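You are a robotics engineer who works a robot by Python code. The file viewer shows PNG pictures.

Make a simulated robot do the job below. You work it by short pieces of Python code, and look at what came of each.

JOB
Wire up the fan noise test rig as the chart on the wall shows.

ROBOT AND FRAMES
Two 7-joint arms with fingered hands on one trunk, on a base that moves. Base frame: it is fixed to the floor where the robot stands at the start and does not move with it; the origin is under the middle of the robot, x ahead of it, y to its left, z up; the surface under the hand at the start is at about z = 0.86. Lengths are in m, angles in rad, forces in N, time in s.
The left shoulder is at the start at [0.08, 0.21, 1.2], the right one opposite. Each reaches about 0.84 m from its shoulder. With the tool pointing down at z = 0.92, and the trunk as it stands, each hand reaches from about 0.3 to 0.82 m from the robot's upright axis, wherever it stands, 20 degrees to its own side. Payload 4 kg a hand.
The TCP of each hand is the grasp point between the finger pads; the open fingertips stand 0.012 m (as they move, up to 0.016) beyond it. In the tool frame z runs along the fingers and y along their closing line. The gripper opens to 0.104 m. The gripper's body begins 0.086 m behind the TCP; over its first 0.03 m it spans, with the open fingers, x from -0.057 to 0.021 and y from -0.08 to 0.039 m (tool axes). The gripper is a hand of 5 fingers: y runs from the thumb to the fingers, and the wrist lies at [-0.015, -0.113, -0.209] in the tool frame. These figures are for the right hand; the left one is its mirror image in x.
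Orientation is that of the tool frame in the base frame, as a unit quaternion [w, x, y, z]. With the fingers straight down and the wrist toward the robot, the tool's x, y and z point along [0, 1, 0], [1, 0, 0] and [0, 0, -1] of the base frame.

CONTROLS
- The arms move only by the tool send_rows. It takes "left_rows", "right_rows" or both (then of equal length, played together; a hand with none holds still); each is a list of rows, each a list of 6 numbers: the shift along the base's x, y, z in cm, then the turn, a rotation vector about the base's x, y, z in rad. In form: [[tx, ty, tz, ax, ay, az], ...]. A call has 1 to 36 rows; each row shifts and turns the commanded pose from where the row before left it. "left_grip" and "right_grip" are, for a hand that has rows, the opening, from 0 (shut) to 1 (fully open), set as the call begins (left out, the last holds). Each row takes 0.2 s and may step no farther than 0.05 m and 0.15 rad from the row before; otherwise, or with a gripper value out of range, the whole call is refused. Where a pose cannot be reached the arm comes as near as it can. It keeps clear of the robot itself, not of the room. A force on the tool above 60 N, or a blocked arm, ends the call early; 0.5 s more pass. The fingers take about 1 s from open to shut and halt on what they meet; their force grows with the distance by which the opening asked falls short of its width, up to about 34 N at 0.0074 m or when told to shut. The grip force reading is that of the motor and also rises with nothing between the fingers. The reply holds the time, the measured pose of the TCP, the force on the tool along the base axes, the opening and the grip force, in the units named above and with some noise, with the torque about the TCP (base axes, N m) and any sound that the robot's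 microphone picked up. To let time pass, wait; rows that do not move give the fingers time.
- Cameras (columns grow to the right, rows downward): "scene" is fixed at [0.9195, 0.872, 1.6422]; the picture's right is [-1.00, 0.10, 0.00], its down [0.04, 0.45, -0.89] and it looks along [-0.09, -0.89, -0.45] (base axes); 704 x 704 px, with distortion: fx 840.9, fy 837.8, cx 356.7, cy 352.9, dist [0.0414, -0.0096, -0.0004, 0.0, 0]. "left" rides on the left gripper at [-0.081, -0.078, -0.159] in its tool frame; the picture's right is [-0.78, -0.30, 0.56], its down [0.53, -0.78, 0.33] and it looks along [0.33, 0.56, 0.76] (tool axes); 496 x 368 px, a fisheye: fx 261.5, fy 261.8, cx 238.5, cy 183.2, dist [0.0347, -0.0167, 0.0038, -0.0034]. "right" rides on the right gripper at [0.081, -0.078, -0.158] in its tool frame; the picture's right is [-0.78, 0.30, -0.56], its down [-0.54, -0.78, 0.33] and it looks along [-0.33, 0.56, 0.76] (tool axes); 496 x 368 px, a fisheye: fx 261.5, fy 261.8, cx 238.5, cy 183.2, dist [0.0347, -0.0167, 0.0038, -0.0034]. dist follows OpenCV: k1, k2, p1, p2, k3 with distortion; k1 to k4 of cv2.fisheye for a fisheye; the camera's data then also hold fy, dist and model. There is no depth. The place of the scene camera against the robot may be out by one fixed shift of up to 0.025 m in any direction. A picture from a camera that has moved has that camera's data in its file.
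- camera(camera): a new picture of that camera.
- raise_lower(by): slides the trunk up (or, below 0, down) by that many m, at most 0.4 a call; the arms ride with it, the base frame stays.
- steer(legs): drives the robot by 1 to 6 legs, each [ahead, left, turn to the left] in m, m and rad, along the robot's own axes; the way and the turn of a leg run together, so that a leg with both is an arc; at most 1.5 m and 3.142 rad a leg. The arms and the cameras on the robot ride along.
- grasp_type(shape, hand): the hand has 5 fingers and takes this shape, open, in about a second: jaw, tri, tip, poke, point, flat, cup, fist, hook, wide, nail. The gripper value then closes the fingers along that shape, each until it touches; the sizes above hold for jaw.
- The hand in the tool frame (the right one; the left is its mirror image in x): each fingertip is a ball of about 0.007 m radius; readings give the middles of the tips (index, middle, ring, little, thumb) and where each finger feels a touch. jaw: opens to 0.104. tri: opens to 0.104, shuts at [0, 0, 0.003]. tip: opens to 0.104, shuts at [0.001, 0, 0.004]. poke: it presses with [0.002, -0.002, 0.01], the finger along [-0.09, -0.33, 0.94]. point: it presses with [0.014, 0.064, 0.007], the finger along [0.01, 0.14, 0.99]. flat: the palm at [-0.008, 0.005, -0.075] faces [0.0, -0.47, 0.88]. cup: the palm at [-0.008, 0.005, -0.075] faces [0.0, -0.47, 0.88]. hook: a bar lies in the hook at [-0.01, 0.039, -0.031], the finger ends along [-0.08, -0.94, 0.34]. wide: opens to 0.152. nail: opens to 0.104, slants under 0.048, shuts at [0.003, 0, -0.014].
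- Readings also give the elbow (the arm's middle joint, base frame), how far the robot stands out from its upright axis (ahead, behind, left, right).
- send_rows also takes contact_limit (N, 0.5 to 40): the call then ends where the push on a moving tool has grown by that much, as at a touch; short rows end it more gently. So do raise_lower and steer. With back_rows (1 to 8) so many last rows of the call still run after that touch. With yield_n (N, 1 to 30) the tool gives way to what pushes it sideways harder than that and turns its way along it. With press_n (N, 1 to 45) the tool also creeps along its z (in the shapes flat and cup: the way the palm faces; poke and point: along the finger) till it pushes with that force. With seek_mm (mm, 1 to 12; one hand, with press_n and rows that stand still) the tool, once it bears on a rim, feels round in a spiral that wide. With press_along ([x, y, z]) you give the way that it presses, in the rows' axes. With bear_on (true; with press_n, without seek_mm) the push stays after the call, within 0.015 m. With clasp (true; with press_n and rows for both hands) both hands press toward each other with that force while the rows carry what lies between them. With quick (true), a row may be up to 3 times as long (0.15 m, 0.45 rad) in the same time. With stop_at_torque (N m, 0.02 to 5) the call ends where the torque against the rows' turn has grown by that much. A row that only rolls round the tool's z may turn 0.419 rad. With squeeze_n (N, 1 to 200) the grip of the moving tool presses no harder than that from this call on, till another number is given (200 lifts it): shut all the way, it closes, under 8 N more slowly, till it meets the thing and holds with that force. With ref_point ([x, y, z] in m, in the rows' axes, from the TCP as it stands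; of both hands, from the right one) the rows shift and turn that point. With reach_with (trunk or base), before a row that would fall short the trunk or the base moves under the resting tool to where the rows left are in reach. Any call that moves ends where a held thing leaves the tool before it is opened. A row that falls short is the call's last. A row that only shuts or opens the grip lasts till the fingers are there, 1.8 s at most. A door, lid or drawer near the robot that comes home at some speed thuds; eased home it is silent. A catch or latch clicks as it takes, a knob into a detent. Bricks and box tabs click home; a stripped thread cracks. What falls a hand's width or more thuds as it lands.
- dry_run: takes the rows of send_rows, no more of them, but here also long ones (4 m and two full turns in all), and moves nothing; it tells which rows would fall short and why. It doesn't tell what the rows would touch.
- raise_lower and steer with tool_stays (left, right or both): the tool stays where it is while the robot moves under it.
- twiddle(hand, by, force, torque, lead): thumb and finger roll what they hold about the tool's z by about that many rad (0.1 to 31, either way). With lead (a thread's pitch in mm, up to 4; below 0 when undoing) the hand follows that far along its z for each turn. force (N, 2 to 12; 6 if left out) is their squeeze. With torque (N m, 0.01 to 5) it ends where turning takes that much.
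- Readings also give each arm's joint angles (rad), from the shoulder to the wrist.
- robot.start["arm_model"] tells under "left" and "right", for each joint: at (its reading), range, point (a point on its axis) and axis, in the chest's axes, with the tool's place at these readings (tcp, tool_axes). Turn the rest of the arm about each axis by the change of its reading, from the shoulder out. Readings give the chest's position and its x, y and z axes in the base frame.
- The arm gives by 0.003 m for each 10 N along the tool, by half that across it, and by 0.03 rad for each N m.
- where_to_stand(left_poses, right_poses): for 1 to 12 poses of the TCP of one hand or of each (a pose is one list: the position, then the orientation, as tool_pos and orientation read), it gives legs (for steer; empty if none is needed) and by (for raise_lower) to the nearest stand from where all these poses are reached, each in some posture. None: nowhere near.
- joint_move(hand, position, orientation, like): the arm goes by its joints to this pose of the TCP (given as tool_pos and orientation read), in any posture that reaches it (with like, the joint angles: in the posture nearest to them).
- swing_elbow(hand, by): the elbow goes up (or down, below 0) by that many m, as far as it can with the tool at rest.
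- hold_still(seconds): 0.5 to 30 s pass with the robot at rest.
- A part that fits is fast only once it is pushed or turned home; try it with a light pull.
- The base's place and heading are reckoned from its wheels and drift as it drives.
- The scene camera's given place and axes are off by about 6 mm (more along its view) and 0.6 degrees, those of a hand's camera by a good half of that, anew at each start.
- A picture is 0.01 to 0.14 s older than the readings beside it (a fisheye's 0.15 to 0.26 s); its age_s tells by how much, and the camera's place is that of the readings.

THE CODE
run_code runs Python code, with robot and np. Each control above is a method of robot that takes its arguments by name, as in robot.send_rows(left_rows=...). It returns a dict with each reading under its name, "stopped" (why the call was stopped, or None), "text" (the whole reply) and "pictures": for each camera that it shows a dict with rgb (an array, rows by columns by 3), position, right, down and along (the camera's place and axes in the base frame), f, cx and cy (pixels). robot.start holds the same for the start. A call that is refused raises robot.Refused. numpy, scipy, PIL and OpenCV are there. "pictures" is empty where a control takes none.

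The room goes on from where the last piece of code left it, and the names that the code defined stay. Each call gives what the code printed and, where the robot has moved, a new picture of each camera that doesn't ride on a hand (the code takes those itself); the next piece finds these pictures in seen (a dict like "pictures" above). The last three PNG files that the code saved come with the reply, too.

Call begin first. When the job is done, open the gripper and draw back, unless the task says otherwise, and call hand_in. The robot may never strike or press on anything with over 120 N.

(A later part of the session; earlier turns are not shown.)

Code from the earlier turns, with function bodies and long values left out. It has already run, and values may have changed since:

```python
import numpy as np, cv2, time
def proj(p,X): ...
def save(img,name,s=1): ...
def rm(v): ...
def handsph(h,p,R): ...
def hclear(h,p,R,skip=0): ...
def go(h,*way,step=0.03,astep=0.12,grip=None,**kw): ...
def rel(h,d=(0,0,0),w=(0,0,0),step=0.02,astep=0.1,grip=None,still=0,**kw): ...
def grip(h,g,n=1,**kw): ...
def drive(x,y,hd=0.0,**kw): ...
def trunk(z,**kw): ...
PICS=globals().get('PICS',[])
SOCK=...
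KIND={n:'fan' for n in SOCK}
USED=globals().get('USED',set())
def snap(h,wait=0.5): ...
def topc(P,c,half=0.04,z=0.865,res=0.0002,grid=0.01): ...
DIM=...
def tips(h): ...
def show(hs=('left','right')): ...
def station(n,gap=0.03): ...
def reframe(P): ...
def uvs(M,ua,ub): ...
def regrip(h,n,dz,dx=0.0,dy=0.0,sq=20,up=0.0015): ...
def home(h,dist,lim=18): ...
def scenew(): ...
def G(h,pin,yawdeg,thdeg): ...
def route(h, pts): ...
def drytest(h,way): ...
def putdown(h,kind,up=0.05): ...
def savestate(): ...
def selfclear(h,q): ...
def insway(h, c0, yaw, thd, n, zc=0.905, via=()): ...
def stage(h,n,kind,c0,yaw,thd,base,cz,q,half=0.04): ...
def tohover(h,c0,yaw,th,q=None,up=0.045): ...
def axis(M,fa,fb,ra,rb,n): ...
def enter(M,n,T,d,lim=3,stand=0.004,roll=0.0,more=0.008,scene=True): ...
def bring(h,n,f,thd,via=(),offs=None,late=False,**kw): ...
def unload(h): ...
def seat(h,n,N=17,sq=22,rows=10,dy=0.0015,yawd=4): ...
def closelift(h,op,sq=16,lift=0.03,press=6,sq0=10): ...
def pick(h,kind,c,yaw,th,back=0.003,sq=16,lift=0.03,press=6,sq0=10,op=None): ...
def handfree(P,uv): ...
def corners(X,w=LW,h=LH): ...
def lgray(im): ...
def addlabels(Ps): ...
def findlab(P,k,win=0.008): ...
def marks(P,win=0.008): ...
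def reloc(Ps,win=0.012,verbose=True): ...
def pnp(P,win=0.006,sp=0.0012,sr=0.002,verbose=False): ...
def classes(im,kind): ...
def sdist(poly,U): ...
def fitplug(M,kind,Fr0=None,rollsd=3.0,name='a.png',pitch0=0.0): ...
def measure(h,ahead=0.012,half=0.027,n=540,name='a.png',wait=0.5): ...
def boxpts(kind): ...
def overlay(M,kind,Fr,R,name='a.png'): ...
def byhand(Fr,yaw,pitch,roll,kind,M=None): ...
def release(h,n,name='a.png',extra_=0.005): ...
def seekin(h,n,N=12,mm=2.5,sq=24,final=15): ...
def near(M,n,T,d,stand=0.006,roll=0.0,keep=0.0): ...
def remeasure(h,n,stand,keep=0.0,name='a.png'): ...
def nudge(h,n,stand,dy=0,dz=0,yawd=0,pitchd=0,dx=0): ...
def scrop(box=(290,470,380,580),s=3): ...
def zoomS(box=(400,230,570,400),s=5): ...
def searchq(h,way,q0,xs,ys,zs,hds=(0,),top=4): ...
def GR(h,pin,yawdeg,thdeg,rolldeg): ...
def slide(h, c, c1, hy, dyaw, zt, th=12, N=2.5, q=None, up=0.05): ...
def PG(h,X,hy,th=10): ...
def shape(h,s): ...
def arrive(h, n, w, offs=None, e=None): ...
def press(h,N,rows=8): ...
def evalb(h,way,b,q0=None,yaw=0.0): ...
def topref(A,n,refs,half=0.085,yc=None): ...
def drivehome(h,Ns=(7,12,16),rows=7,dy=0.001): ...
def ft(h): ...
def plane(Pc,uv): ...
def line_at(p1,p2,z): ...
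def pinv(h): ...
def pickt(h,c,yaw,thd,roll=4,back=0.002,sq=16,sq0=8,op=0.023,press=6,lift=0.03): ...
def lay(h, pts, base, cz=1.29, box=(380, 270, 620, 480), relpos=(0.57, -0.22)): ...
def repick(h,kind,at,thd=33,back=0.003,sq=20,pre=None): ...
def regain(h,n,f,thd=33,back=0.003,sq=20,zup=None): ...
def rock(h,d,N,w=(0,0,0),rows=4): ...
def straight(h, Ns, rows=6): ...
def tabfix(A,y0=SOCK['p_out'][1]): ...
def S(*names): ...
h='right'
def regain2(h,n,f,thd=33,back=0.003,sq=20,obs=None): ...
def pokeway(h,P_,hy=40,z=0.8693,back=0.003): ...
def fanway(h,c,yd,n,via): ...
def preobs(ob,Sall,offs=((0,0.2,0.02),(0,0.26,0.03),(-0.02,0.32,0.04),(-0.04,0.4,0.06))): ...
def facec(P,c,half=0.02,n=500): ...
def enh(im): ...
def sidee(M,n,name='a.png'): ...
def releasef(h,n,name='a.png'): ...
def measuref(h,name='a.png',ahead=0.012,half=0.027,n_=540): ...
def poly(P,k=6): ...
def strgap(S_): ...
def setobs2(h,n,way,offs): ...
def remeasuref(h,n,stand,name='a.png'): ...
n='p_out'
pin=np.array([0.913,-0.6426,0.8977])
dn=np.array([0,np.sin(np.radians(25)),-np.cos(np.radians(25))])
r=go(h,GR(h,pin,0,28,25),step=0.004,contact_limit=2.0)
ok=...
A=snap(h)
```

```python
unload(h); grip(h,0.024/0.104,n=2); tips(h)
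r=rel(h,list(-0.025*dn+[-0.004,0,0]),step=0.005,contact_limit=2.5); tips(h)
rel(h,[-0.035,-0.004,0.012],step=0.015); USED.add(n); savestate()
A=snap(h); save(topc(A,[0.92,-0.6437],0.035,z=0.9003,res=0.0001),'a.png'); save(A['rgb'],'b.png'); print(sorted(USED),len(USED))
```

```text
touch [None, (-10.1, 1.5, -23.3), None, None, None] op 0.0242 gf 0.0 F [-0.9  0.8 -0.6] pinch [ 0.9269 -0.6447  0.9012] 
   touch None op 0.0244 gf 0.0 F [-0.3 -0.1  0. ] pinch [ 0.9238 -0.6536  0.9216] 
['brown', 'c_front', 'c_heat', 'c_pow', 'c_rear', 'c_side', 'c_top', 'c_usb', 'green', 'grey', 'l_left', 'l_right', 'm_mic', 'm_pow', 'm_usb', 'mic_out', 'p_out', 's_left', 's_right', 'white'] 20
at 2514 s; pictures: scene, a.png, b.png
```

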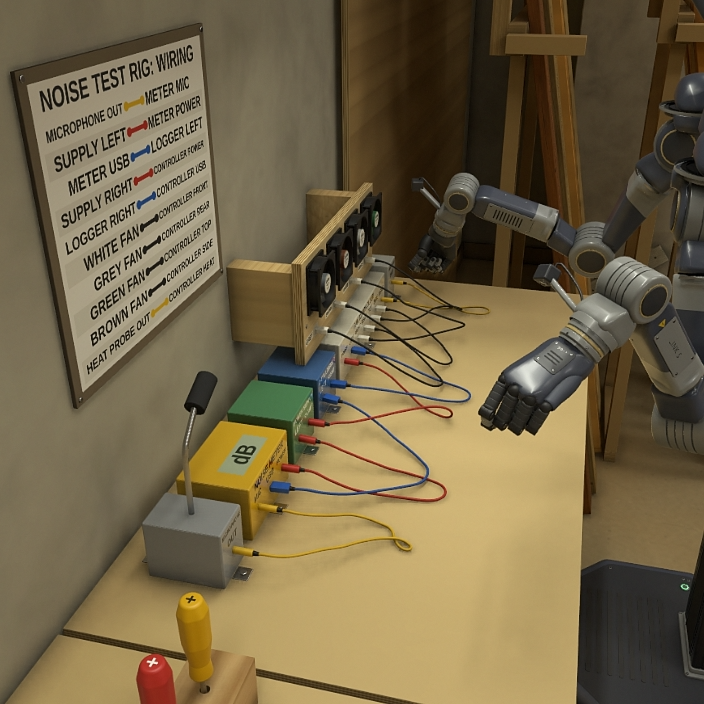

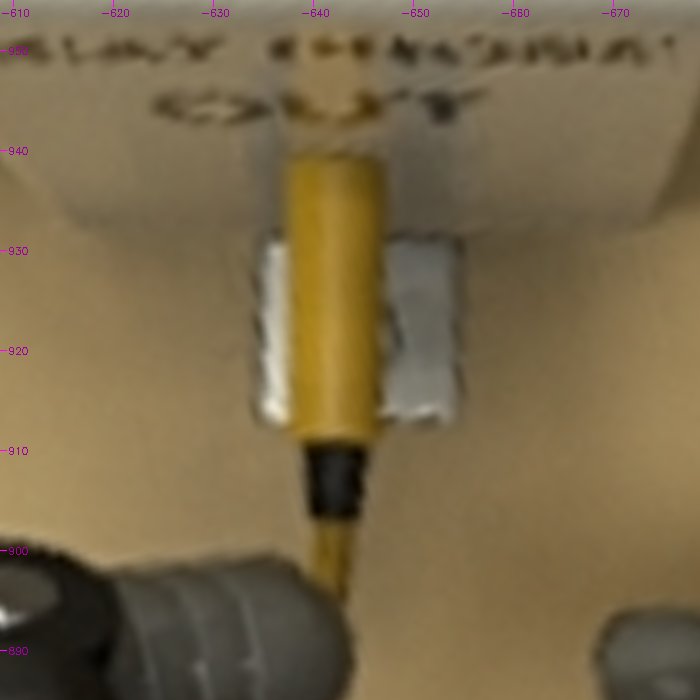

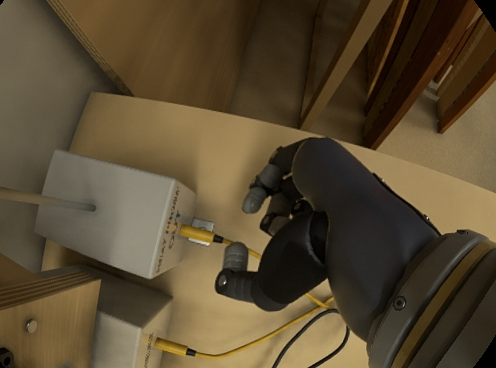

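```python
rel(h,[-0.03,-0.01,0.07],step=0.03)
INS={}
def insp(pin,th_=30,roll=0):
    p,R=GR(h,pin,0,th_,roll); g=strgap(handsph(h,p,R)); c=hclear(h,p,R,skip=7)
    if g<0.02 or c<0.02 or not drytest(h,[(p,R)]): print('skip',pin,g,c); return None
    r=go(h,(p,R),step=0.03); A=snap(h,0.7); A2,k=pnp(A,win=0.012); print(pin,'strand %.3f clear %.3f marks %d'%(g,c,k)); return A2
def tile(A,n,half=0.025,res=0.000125):
    D=DIM[KIND[n]]; z=SOCK[n][2]+(D['H']/2 if KIND[n] in('fan','usb') else 0); c=SOCK[n]-[0.014,0,0]
    im=topc(A,c,half,z=z,res=res)
    for x in (SOCK[n][0],SOCK[n][0]-D['L']):
        v=int(round((c[0]+half-x)/res))
        for u in range(40,im.shape[1],20): cv2.line(im,(u,v),(u+5,v),(0,255,0),1)
    cv2.putText(im,n,(150,im.shape[0]-8),0,0.7,(255,0,0),2); return im
A1=insp([0.86,-0.61,1.03]); A2=insp([0.86,-0.49,1.03])
save(np.vstack([np.hstack([tile(A1,k) for k in('c_side','c_heat','p_out')]),np.hstack([tile(A2,'c_rear'),tile(A2,'c_top'),tile(A1,'green')])]),'a.png'); save(A1['rgb'],'b.png')
```

```text
[0.86, -0.61, 1.03] strand 0.072 clear 0.088 marks 1
[0.86, -0.49, 1.03] strand 0.061 clear 0.088 marks 0
at 2519 s; pictures: scene, a.png, b.png
```

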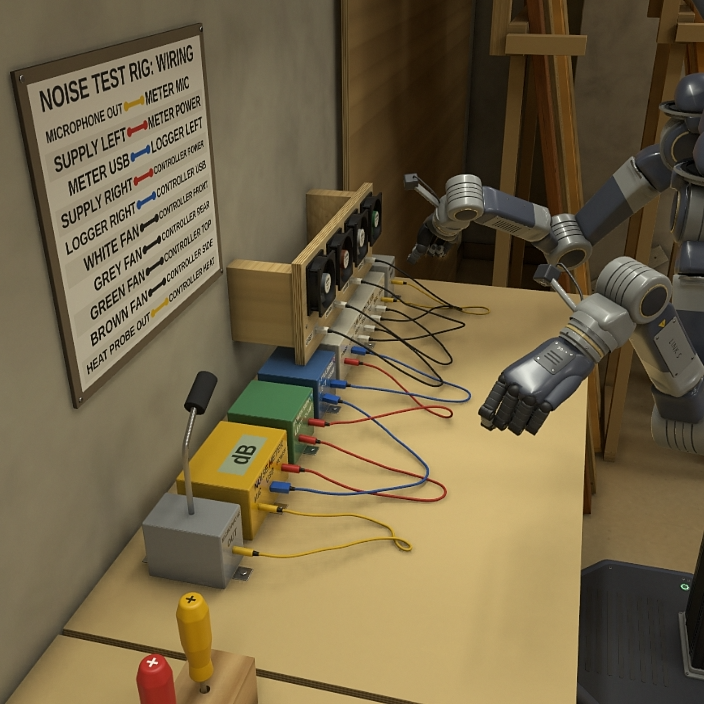

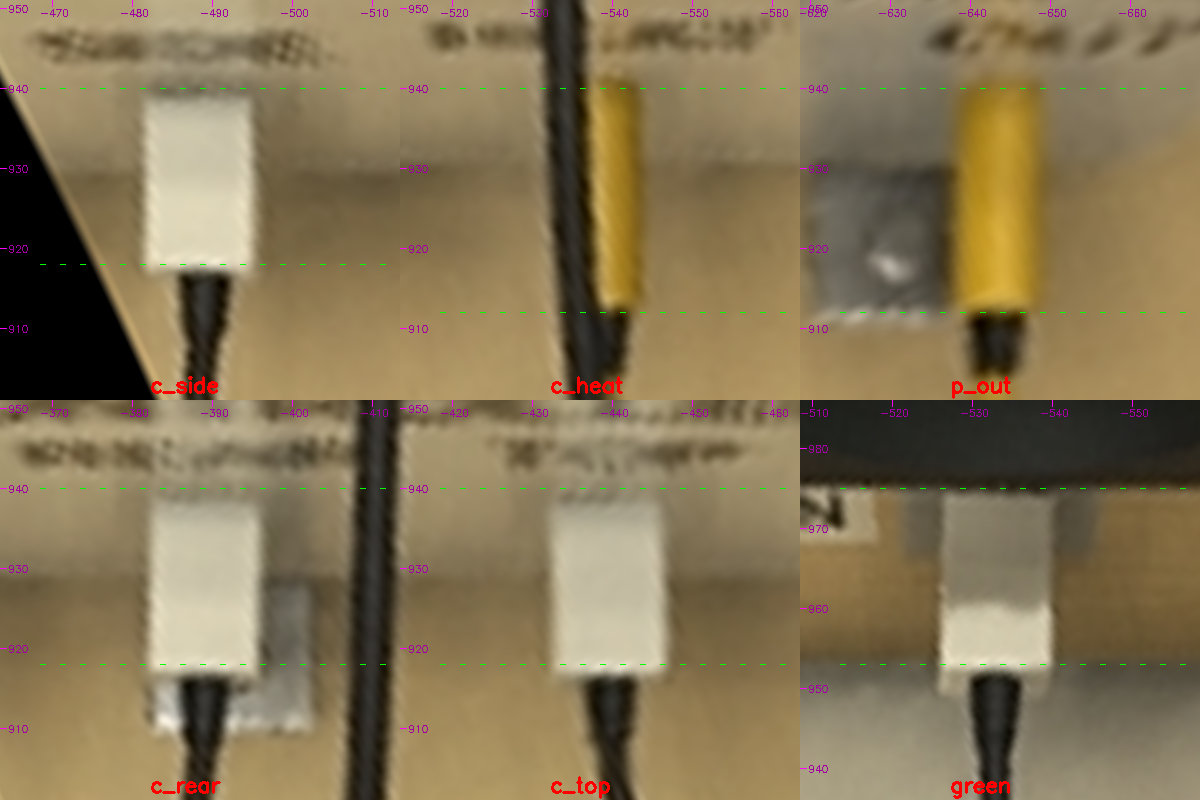

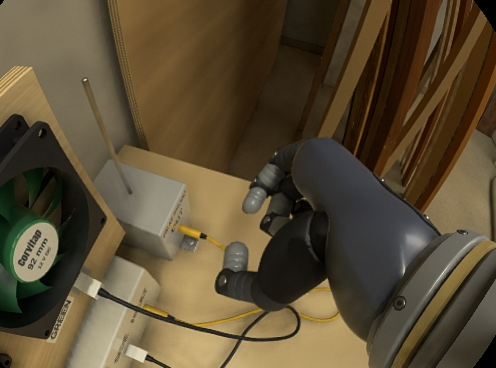

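```python
A2b=A2
go(h,G(h,[0.83,-0.49,1.06],0,30)); drive(0.25,0.02); A=snap(h); reloc([A],win=0.02)
A3=insp([0.86,-0.37,1.03]); A4=insp([0.86,-0.25,1.03])
save(np.vstack([np.hstack([tile(A3,k) for k in('c_usb','c_front','brown')]+[tile(A2b,'white')]),np.hstack([tile(A4,k) for k in('l_right','c_pow','c_usb','grey')])]),'a.png'); save(np.hstack([A3['rgb'],A4['rgb']]),'b.png')
```

```text
reloc n=11 [-0.9  6.5 -0.2 -1.5] med px 0.06
[0.86, -0.37, 1.03] strand 0.063 clear 0.088 marks 3
[0.86, -0.25, 1.03] strand 0.067 clear 0.088 marks 5
at 2528 s; pictures: scene, a.png, b.png
```

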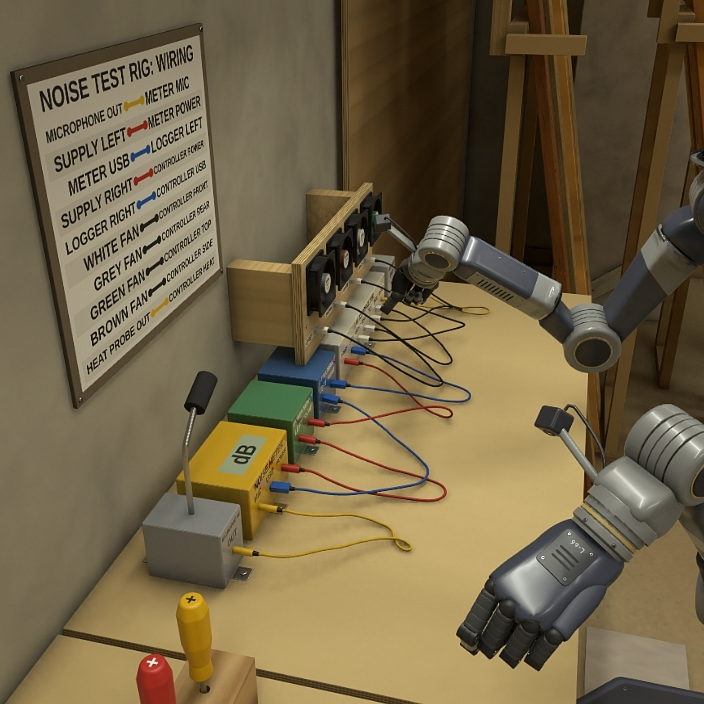

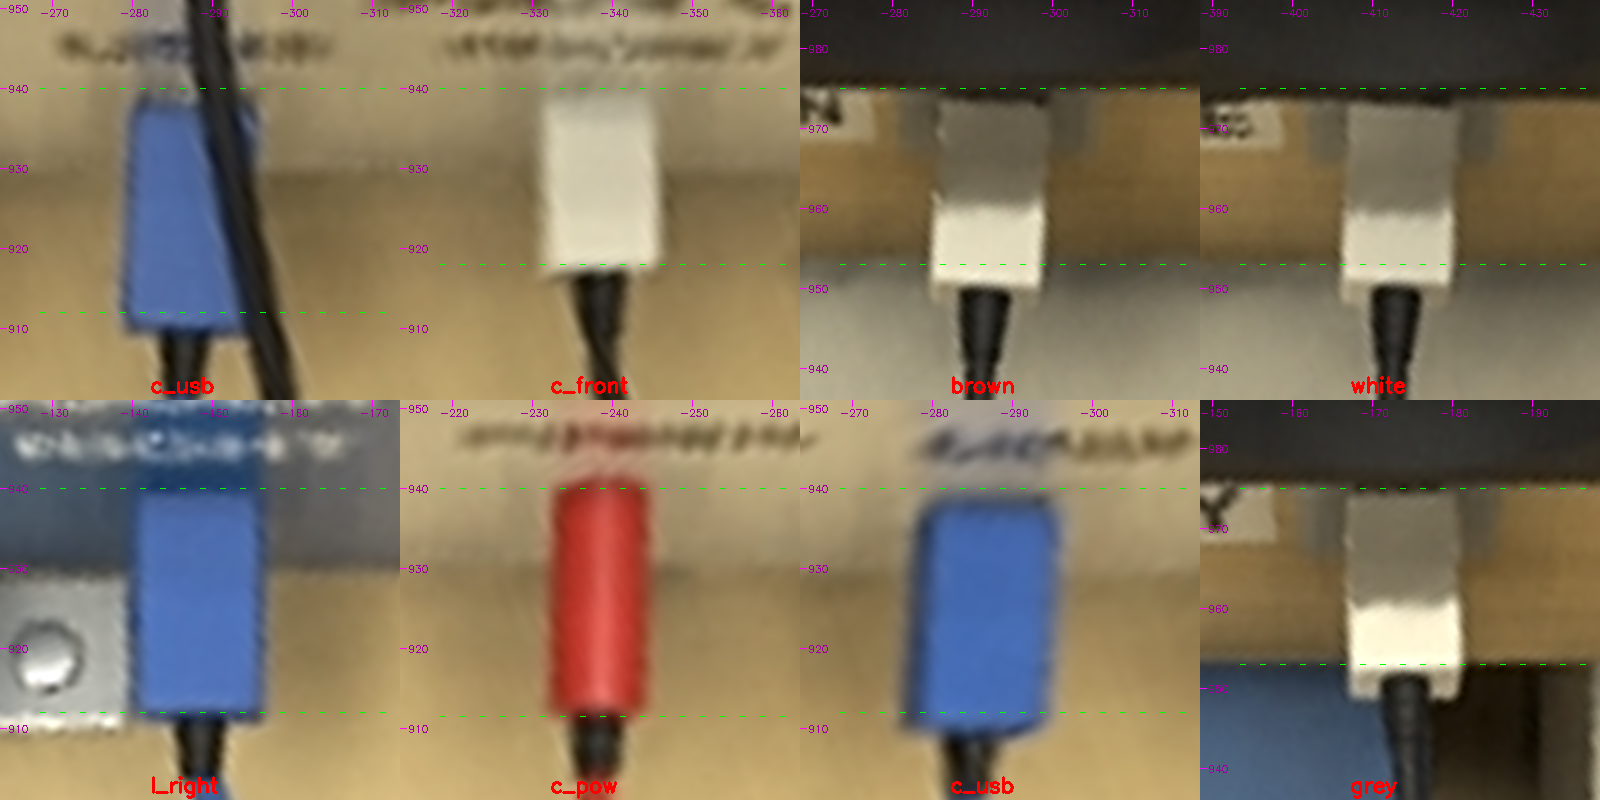

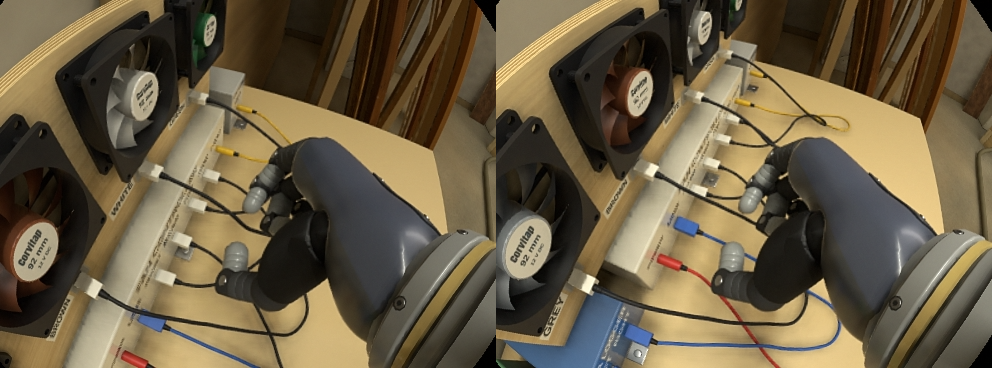

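```python
def near_pics(n,dmax=0.24):
    out=[]
    for P in PICS:
        d=P['position']-SOCK[n]; uv=proj(P,SOCK[n]-[0.012,0,0])[0]
        if np.linalg.norm(d)<dmax and d[2]>0.12 and d[0]>-0.05 and 15<uv[0]<480 and 15<uv[1]<352: out.append(P)
    return out
for k in ('c_usb','l_right','l_left','m_usb'): print(k,[(P['id'],int(P['r']['time_s']),P['hand'][0]) for P in near_pics(k)])
```

```text
c_usb [(173, 1026, 'r'), (175, 1027, 'r'), (177, 1030, 'r'), (179, 1033, 'r'), (181, 1036, 'r'), (183, 1040, 'r'), (218, 1142, 'l'), (220, 1146, 'l'), (222, 1153, 'l'), (388, 2183, 'r'), (390, 2185, 'r'), (392, 2189, 'r'), (394, 2197, 'r')]
l_right [(142, 724, 'l'), (144, 740, 'l'), (149, 762, 'l'), (151, 767, 'l'), (153, 771, 'l'), (190, 1092, 'l'), (218, 1142, 'l'), (220, 1146, 'l'), (222, 1153, 'l'), (226, 1192, 'l'), (246, 1271, 'r'), (248, 1272, 'r'), (250, 1275, 'r'), (252, 1280, 'r')]
l_left [(101, 506, 'l'), (103, 506, 'l'), (142, 724, 'l'), (144, 740, 'l'), (149, 762, 'l'), (151, 767, 'l'), (153, 771, 'l'), (190, 1092, 'l'), (192, 1100, 'l'), (194, 1102, 'l'), (195, 1102, 'l'), (197, 1103, 'l'), (200, 1104, 'l'), (202, 1106, 'l'), (204, 1109, 'l'), (206, 1111, 'l'), (208, 1114, 'l'), (210, 1120, 'l'), (212, 1124, 'l'), (213, 1133, 'l'), (226, 1192, 'l'), (228, 1199, 'l'), (230, 1201, 'l'), (232, 1202, 'l'), (234, 1205, 'l'), (236, 1209, 'l'), (238, 1217, 'l'), (246, 1271, 'r'), (248, 1272, 'r'), (250, 1275, 'r'), (252, 1280, 'r')]
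m_usb [(57, 298, 'l'), (59, 301, 'l'), (60, 307, 'l'), (62, 310, 'l'), (65, 315, 'l'), (66, 316, 'l'), (68, 327, 'l'), (69, 327, 'l'), (72, 333, 'l'), (74, 341, 'l'), (106, 533, 'l'), (108, 540, 'l'), (110, 545, 'l'), (112, 547, 'l'), (114, 549, 'l'), (116, 561, 'l'), (118, 565, 'l'), (128, 654, 'l'), (130, 654, 'l'), (132, 658, 'l'), (134, 675, 'l'), (135, 684, 'l')]
at 2528 s; pictures: none, as the robot has not moved
```

```python
def t2(i,k):
    im=tile(PICS[i],k,half=0.022,res=0.00011); cv2.putText(im,'%d'%PICS[i]['r']['time_s'],(10,390),0,0.7,(255,0,0),2); return im
save(np.vstack([np.hstack([t2(i,'c_usb') for i in (183,218,222,390)]),np.hstack([t2(394,'c_usb'),t2(246,'l_left'),t2(252,'l_right'),t2(130,'m_usb')])]),'a.png')
```

```text
at 2528 s; pictures: a.png
```

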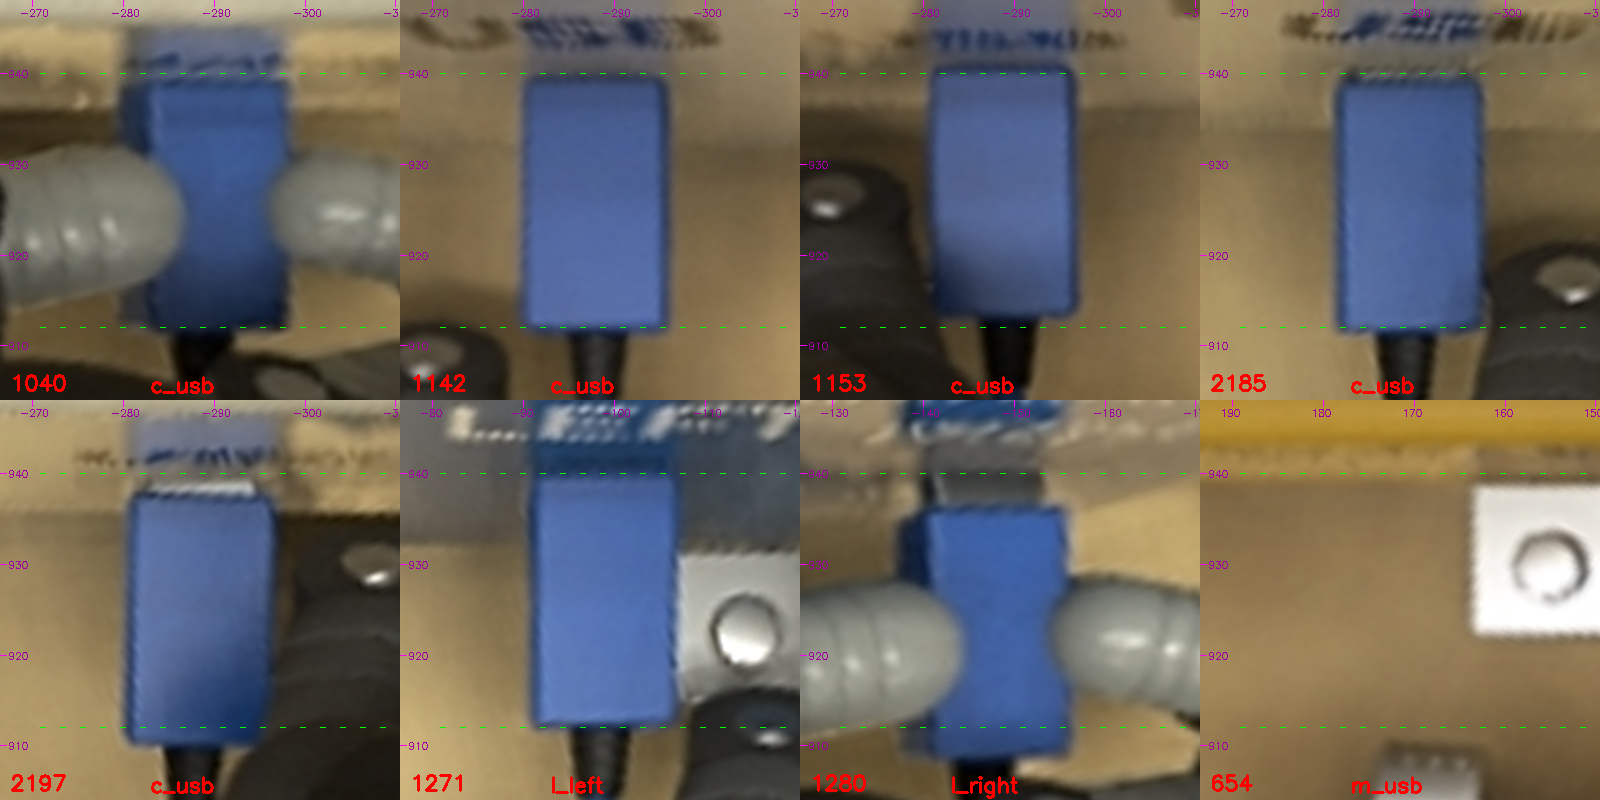

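```python
A5=insp([0.86,-0.14,1.03])
go(h,G(h,[0.78,-0.14,1.06],0,30)); drive(0.14,0.02); drive(0.14,0.36); A=snap(h); reloc([A],win=0.02)
A6=insp([0.865,-0.07,0.955],28); A7=insp([0.865,0.05,0.955],28); A8=insp([0.865,0.17,0.955],28)
print({k:SOCK[k][1] for k in SOCK})
save(np.vstack([np.hstack([tile(A5,'l_left'),tile(A6,'s_right'),tile(A6,'s_left'),tile(A7,'m_pow')]),np.hstack([tile(A7,'m_usb'),tile(A8,'m_mic'),tile(A8,'mic_out'),tile(A6,'l_left')])]),'a.png')
```

```text
[0.86, -0.14, 1.03] strand 0.060 clear 0.105 marks 4
reloc n=9 [-3.9  7.9 -0.1 -0.1] med px 0.08
[0.865, -0.07, 0.955] strand 0.060 clear 0.105 marks 8
[0.865, 0.05, 0.955] strand 0.173 clear 0.112 marks 7
[0.865, 0.17, 0.955] strand 0.290 clear 0.083 marks 5
{'mic_out': np.float64(0.3165), 'm_mic': np.float64(0.2215), 'm_usb': np.float64(0.1715), 'm_pow': np.float64(0.1215), 's_left': np.float64(0.0365), 's_right': np.float64(-0.0135), 'l_left': np.float64(-0.0985), 'l_right': np.float64(-0.1485), 'c_pow': np.float64(-0.2385), 'c_usb': np.float64(-0.2885), 'c_front': np.float64(-0.3385), 'c_rear': np.float64(-0.3885), 'c_top': np.float64(-0.4385), 'c_side': np.float64(-0.4885), 'c_heat': np.float64(-0.5385), 'p_out': np.float64(-0.6437345681060105), 'grey': np.float64(-0.1735), 'brown': np.float64(-0.2935), 'white': np.float64(-0.4135), 'green': np.float64(-0.5335)}
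at 2544 s; pictures: scene, a.png
```

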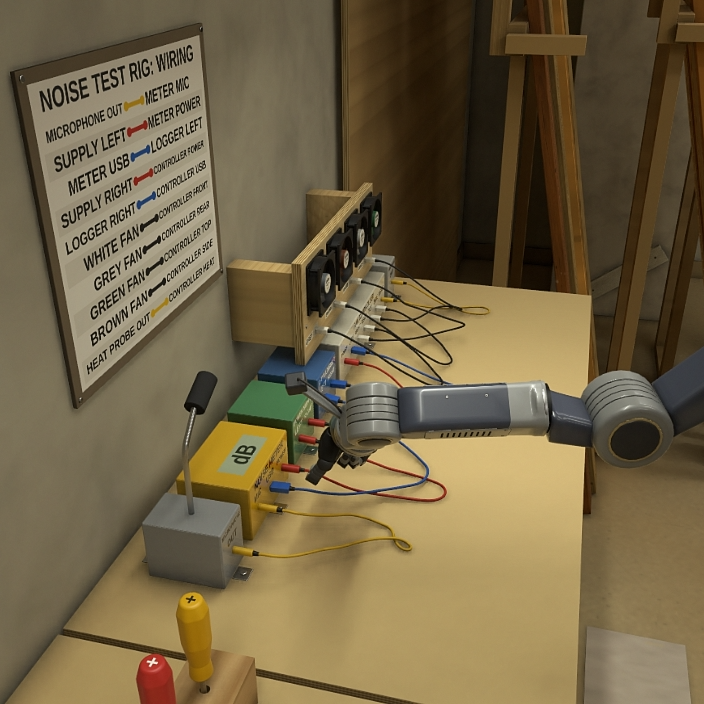

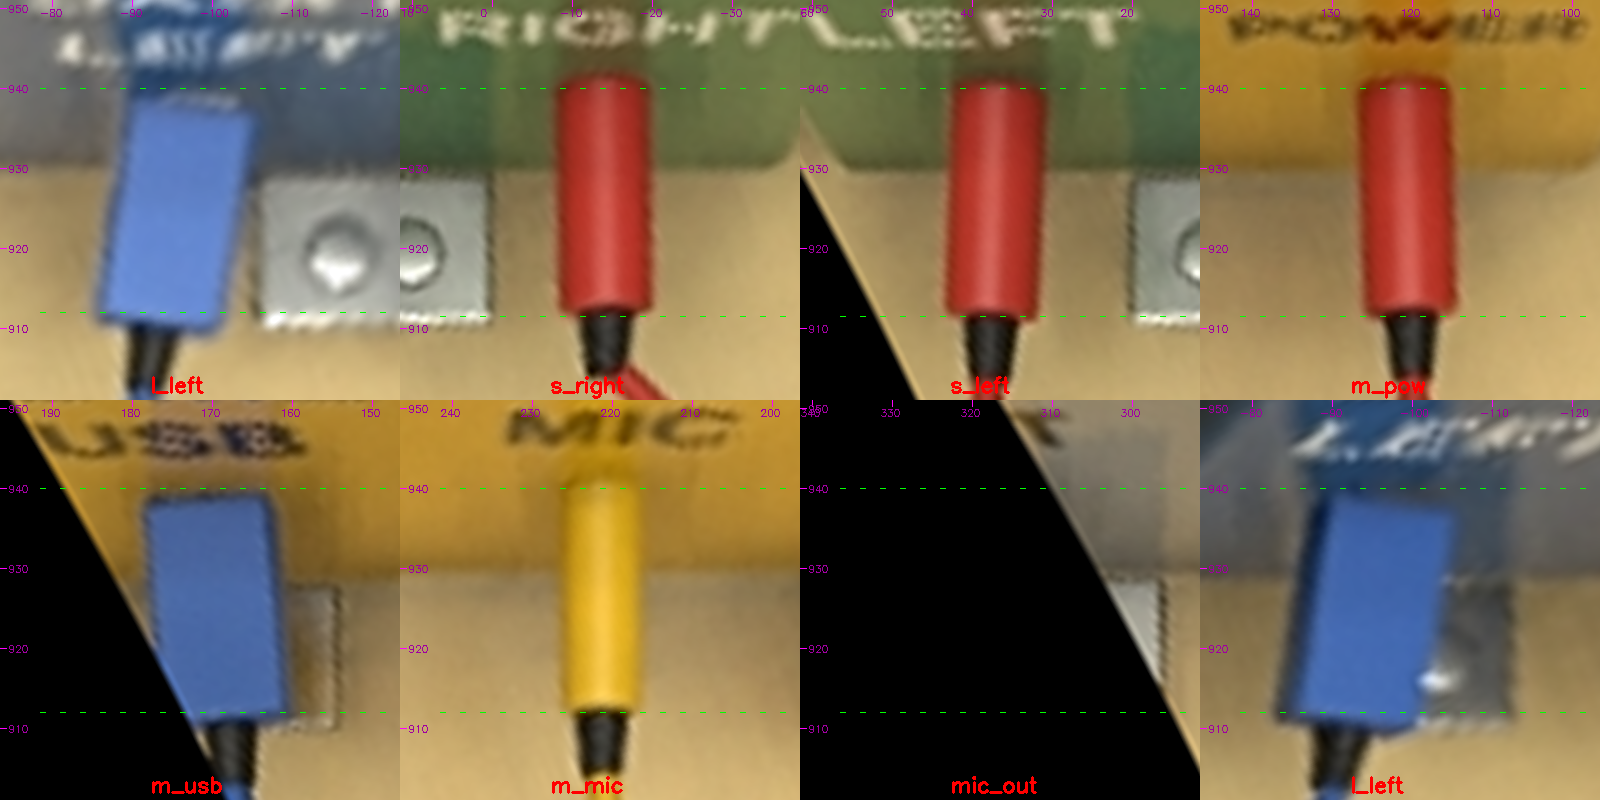

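```python
A9=insp([0.865,0.25,0.955],28)
def vis(n,t0,dmax=0.5):
    out=[]
    for P in PICS:
        d=P['position']-SOCK[n]; uv=proj(P,SOCK[n]-[0.012,0,0])[0]
        if P['r']['time_s']>t0 and np.linalg.norm(d)<dmax and d[2]>0.12 and 15<uv[0]<480 and 15<uv[1]<352 and (SOCK[n]-P['position'])@P['along']>0.1: out.append(P)
    return out
L=vis('l_left',1275,0.42); print([(P['id'],int(P['r']['time_s']),round(float(np.linalg.norm(P['position']-SOCK['l_left'])),2)) for P in L])
L2=vis('m_usb',700,0.42); print([(P['id'],int(P['r']['time_s']),round(float(np.linalg.norm(P['position']-SOCK['m_usb'])),2)) for P in L2])
save(np.hstack([tile(A9,'mic_out'),tile(A8,'m_usb')]),'a.png')
```

```text
[0.865, 0.25, 0.955] strand 0.369 clear 0.084 marks 7
[(250, 1275, 0.17), (252, 1280, 0.17), (253, 1287, 0.25), (346, 1800, 0.42), (377, 2016, 0.42), (396, 2219, 0.41), (409, 2289, 0.31), (410, 2291, 0.27), (412, 2299, 0.26), (414, 2301, 0.26), (416, 2305, 0.26), (417, 2316, 0.32), (434, 2420, 0.36), (455, 2523, 0.36), (458, 2530, 0.31), (460, 2540, 0.25), (461, 2542, 0.33), (462, 2544, 0.42)]
[(138, 716, 0.4), (140, 721, 0.39), (142, 724, 0.38), (144, 740, 0.38), (145, 750, 0.41), (147, 760, 0.39), (149, 762, 0.39), (151, 767, 0.39), (153, 771, 0.39), (159, 897, 0.41), (190, 1092, 0.3), (192, 1100, 0.28), (194, 1102, 0.28), (195, 1102, 0.28), (197, 1103, 0.28), (200, 1104, 0.28), (202, 1106, 0.28), (204, 1109, 0.28), (206, 1111, 0.28), (208, 1114, 0.28), (210, 1120, 0.31), (212, 1124, 0.31), (213, 1133, 0.31), (226, 1192, 0.3), (228, 1199, 0.29), (230, 1201, 0.29), (232, 1202, 0.29), (234, 1205, 0.29), (236, 1209, 0.29), (238, 1217, 0.31), (239, 1227, 0.36), (376, 2014, 0.32), (377, 2016, 0.35), (378, 2027, 0.37), (379, 2044, 0.37), (380, 2056, 0.35), (462, 2544, 0.24), (463, 2545, 0.28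)]
at 2546 s; pictures: scene, a.png
```

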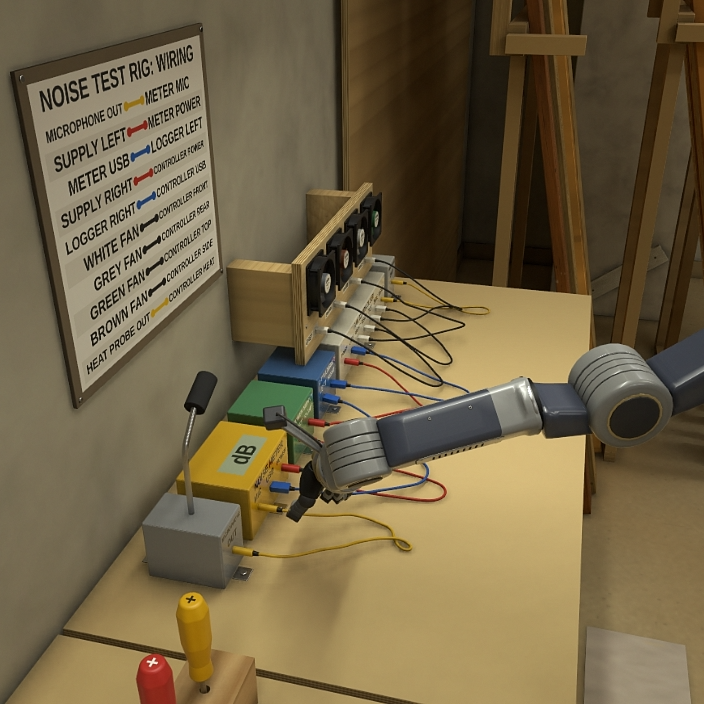

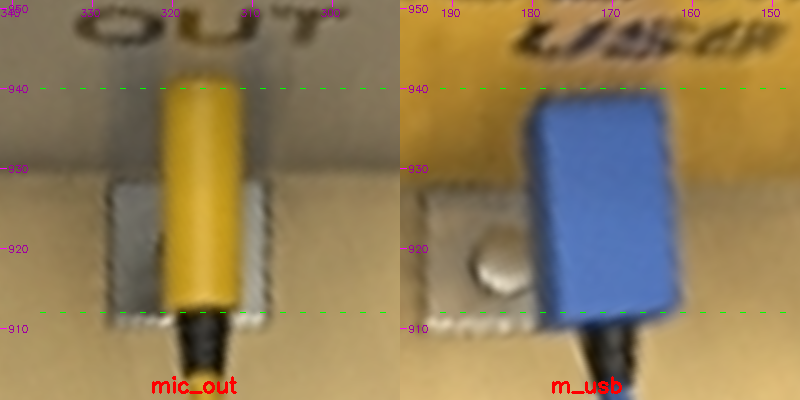

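```python
save(np.vstack([np.hstack([t2(i,'l_left') for i in (252,253,346,410)]),np.hstack([t2(i,'m_usb') for i in (145,192,238,376)])]),'a.png')
```

```text
at 2546 s; pictures: a.png
```

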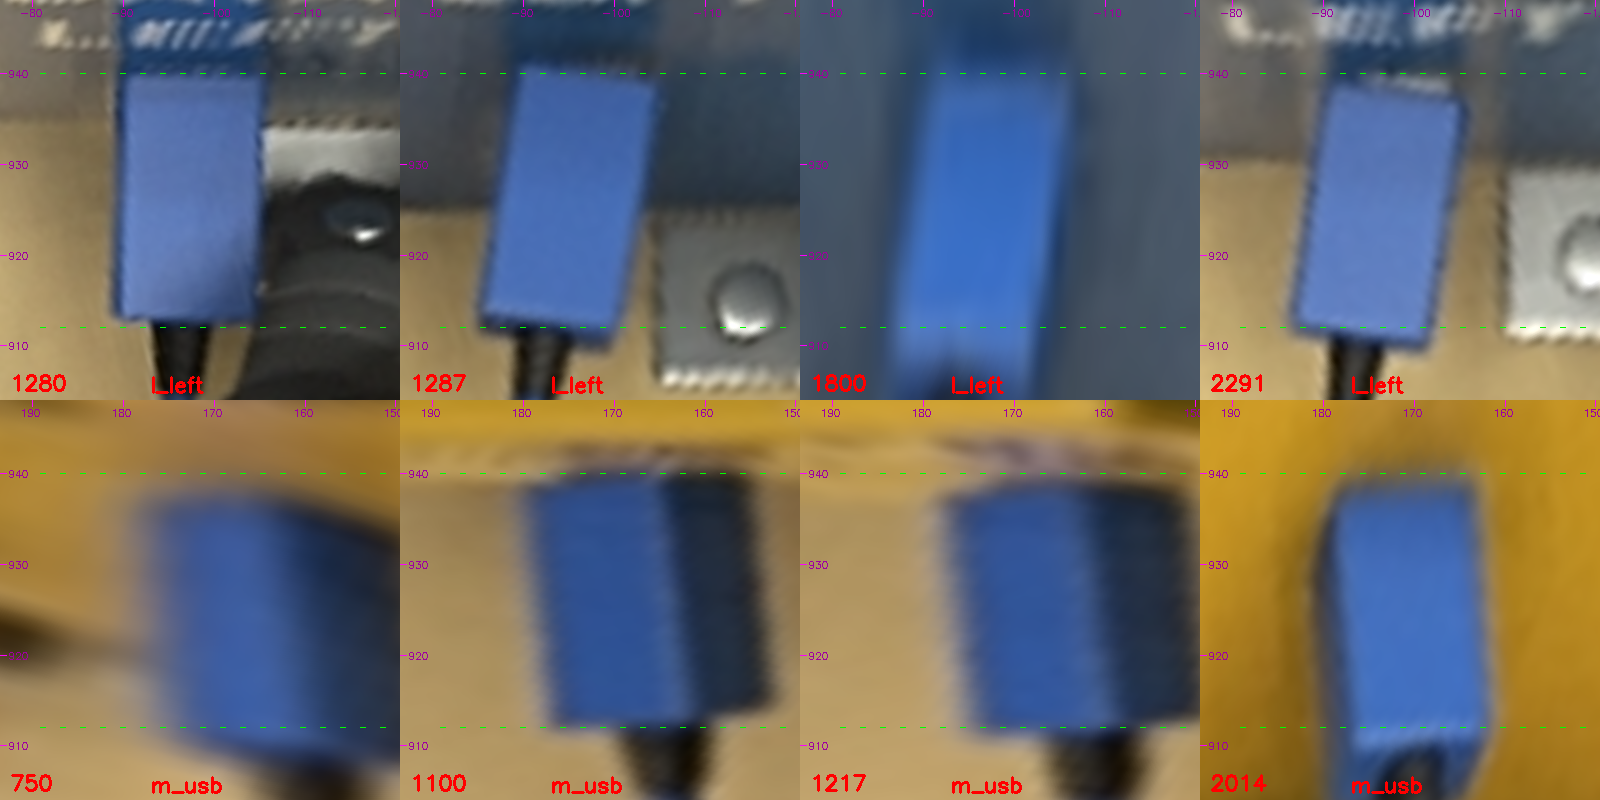

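```python
n='m_usb'
go(h,G(h,[0.87,0.17,0.955],0,30),step=0.03,grip=0.0205/0.104)
go(h,G(h,[0.905,0.1685,0.93],0,30),step=0.015); A=snap(h,0.7); A_,k=pnp(A,win=0.012); print(k,(A_['position']-A['position'])*1000); show(h)
save(np.hstack([topc(A,[0.92,SOCK[n][1]],0.06,z=0.9043,res=0.00017),topc(A_,[0.92,SOCK[n][1]],0.06,z=0.9043,res=0.00017)]),'a.png')
```

```text
[right hand out of reach, approached as far as the arm can: row 2 (row 2: joint 4 at its end (1 is at the shoulder); short by 0.003 m and 0.0 rad)]
   SHORT right 0.0173 0.003
4 [-0.3288 -0.2812 -2.1957]
t 2548.7 base [0.1322 0.3564 0.0076] cz 1.2726
  right [0.8951 0.1664 0.9249] z [ 0.5  -0.   -0.87] F [ 0.  -0.3 -0. ] op 0.02 q [-0.23  1.26 -0.1   0.03 -0.75 -1.13  2.3 ]
at 2549 s; pictures: scene, a.png
```

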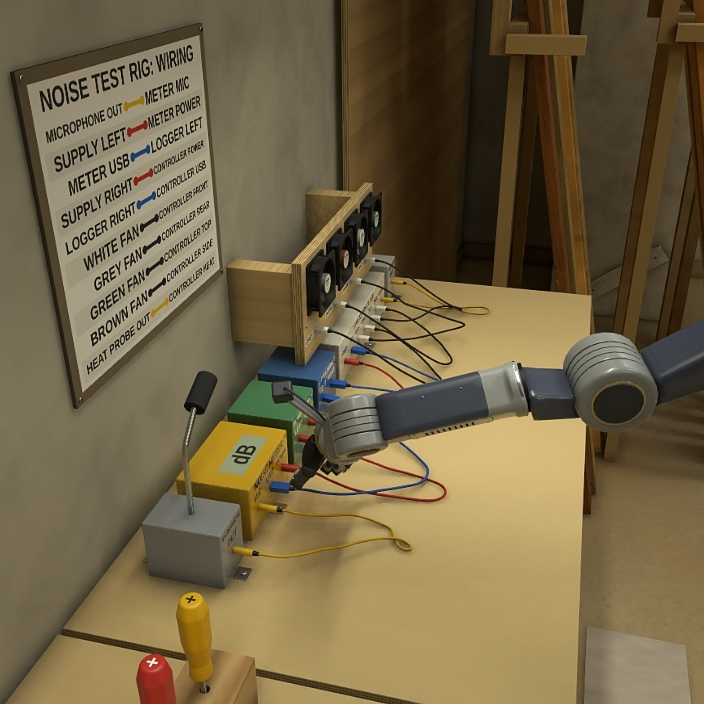

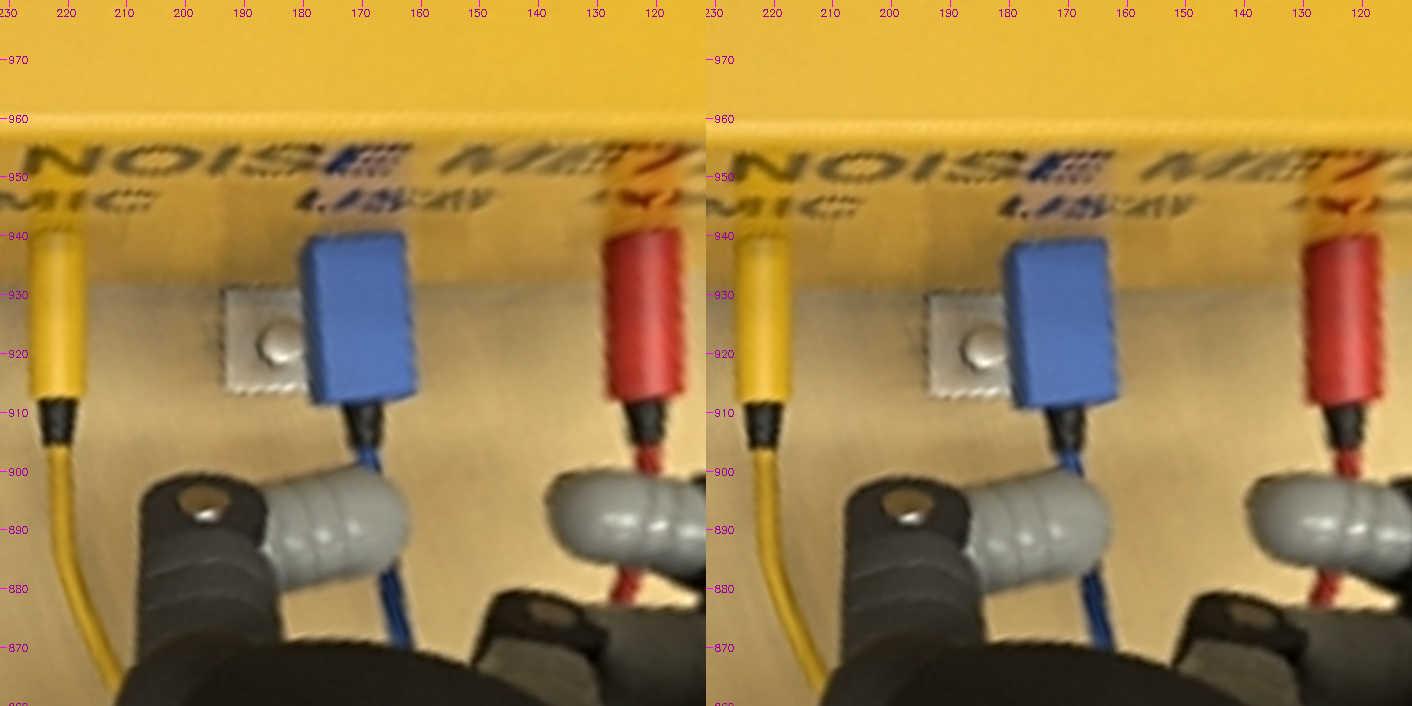

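```python
go(h,G(h,[0.84,0.15,0.97],0,30),G(h,[0.72,0.05,1.04],0,30),step=0.03)
n='l_left'; ww=[G(h,[0.86,-0.097,0.97],0,30),G(h,[0.922,-0.097,0.902],0,30),G(h,[0.93,-0.097,0.902],0,30)]
evalb(h,ww,(0.24,0.15,1.25,0.0)); print([round(strgap(handsph(h,*x)),3) for x in ww],[round(hclear(h,*x,skip=7),3) for x in ww])
rel(h,[0,0,0.03]); drive(0.135,0.15); drive(0.24,0.15); trunk(1.25); show()
```

```text
(0.24, 0.15, 1.25, 0.0) e 0.0000 m 0.48 c 0.098 q2 0.74 [ 0.16  0.7  -0.53  1.31 -0.44 -1.67  1.95] [ 0.02  0.84 -0.42  0.79 -0.47 -1.35  2.1 ] True
[np.float64(0.048), np.float64(0.034), np.float64(0.033)] [np.float64(0.108), np.float64(0.039), np.float64(0.032)]
t 2556.8 base [0.2413 0.1503 0.0076] cz 1.2511
  left [0.568  0.6853 1.0405] z [ 0.32 -0.01 -0.95] F [-0.7 -0.4  0.8] op 0.0215 q [ 1.56  0.44 -0.49  2.1   0.44 -1.61  0.27]
  right [ 0.8268 -0.1562  1.0343] z [ 0.5   0.   -0.87] F [ 0.  -0.4  0.8] op 0.02 q [-0.03  0.66 -0.    1.6  -0.67 -1.72  1.5 ]
at 2557 s; pictures: scene
```

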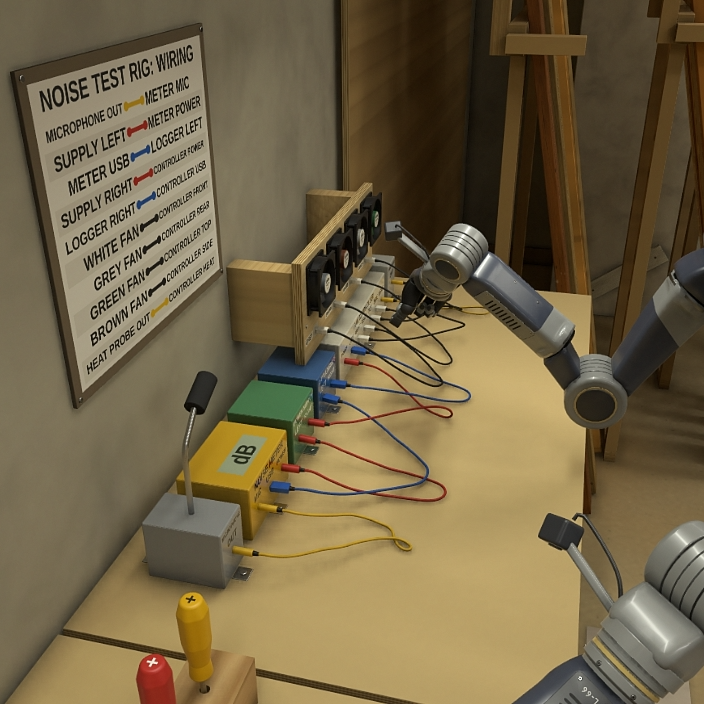

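```python
go(h,G(h,[0.84,-0.09,1.04],0,30),step=0.03); A=snap(h); reloc([A],win=0.015)
go(h,G(h,[0.87,-0.095,0.96],0,30),step=0.025,grip=0.023/0.104); A=snap(h); reloc([A],win=0.012)
go(h,G(h,[0.903,-0.096,0.928],0,30),step=0.015); A=snap(h,0.7); A_,k=pnp(A,win=0.012); print(k,(A_['position']-A['position'])*1000); show(h)
save(topc(A_,[0.92,-0.11],0.06,z=0.9043,res=0.00014),'a.png')
```

```text
reloc n=9 [ 2.1 -3.6  0.  -3.4] med px 0.05
reloc n=8 [-0.2  0.6 -1.4 -0.4] med px 0.06
5 [ 0.8706 -0.4228  1.2556]
t 2561.8 base [0.2433 0.1473 0.0038] cz 1.2507
  right [ 0.9065 -0.0978  0.9144] z [ 0.5   0.   -0.87] F [ 0.2 -0.1  0.1] op 0.0222 q [-0.14  0.72 -0.03  1.06 -0.71 -1.42  1.9 ]
at 2562 s; pictures: scene, a.png
```

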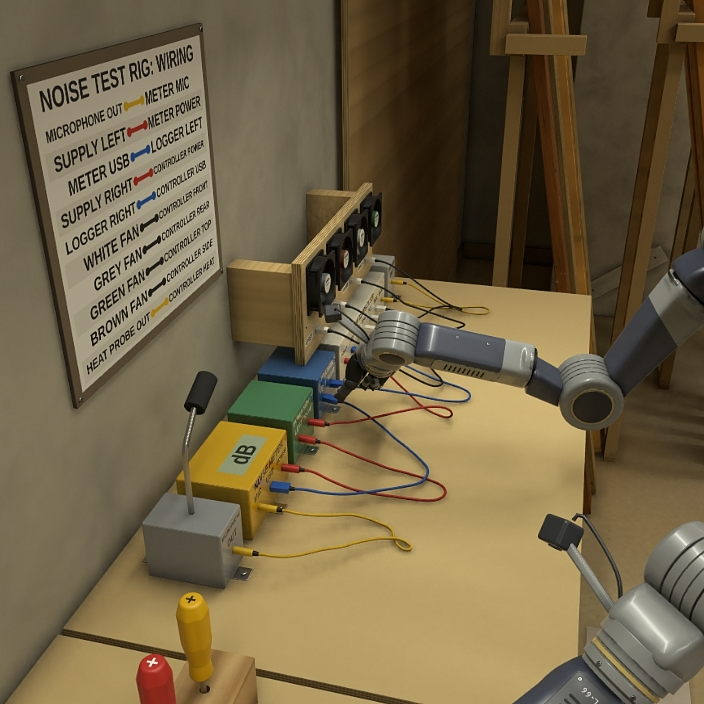

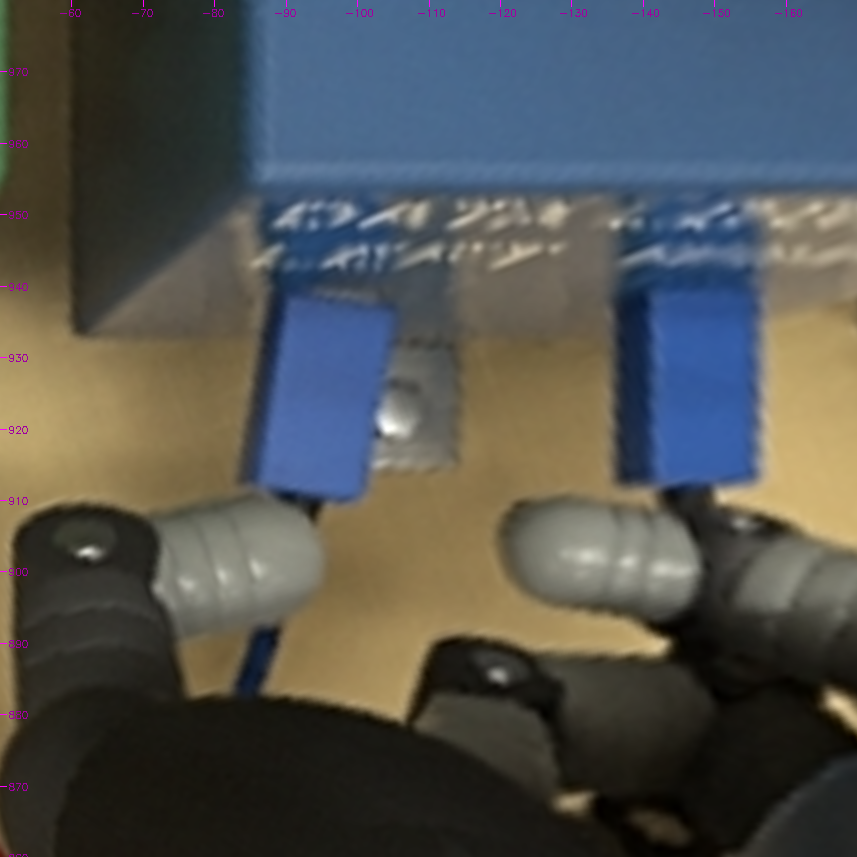

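```python
go(h,G(h,[0.921,-0.0943,0.925],0,30),step=0.008)
r=go(h,G(h,[0.921,-0.0943,0.9022],0,30),step=0.004,contact_limit=2.0); tips(h)
if not r['stopped']:
    grip(h,0.0,n=2,squeeze_n=8); tips(h); grip(h,0.0,n=2,squeeze_n=20); tips(h)
A=snap(h); save(topc(A,[0.92,-0.11],0.06,z=0.9043,res=0.00014),'a.png')
```

```text
touch None op 0.0222 gf 0.2 F [0.1 0.3 0.3] pinch [ 0.9217 -0.0938  0.9016] 
   touch [(4.7, 8.4, -8.1), None, None, None, (2.0, -9.0, -14.7)] op 0.0108 gf 7.8 F [ 0.2 -1.7  0.2] pinch [ 0.9216 -0.0952  0.9019] 
   touch [(4.2, 9.1, -8.2), None, None, None, (-0.3, -7.5, -10.8)] op 0.0099 gf 19.7 F [-0.7 -4.7  0.4] pinch [ 0.9211 -0.0961  0.9019]
at 2567 s; pictures: scene, a.png
```

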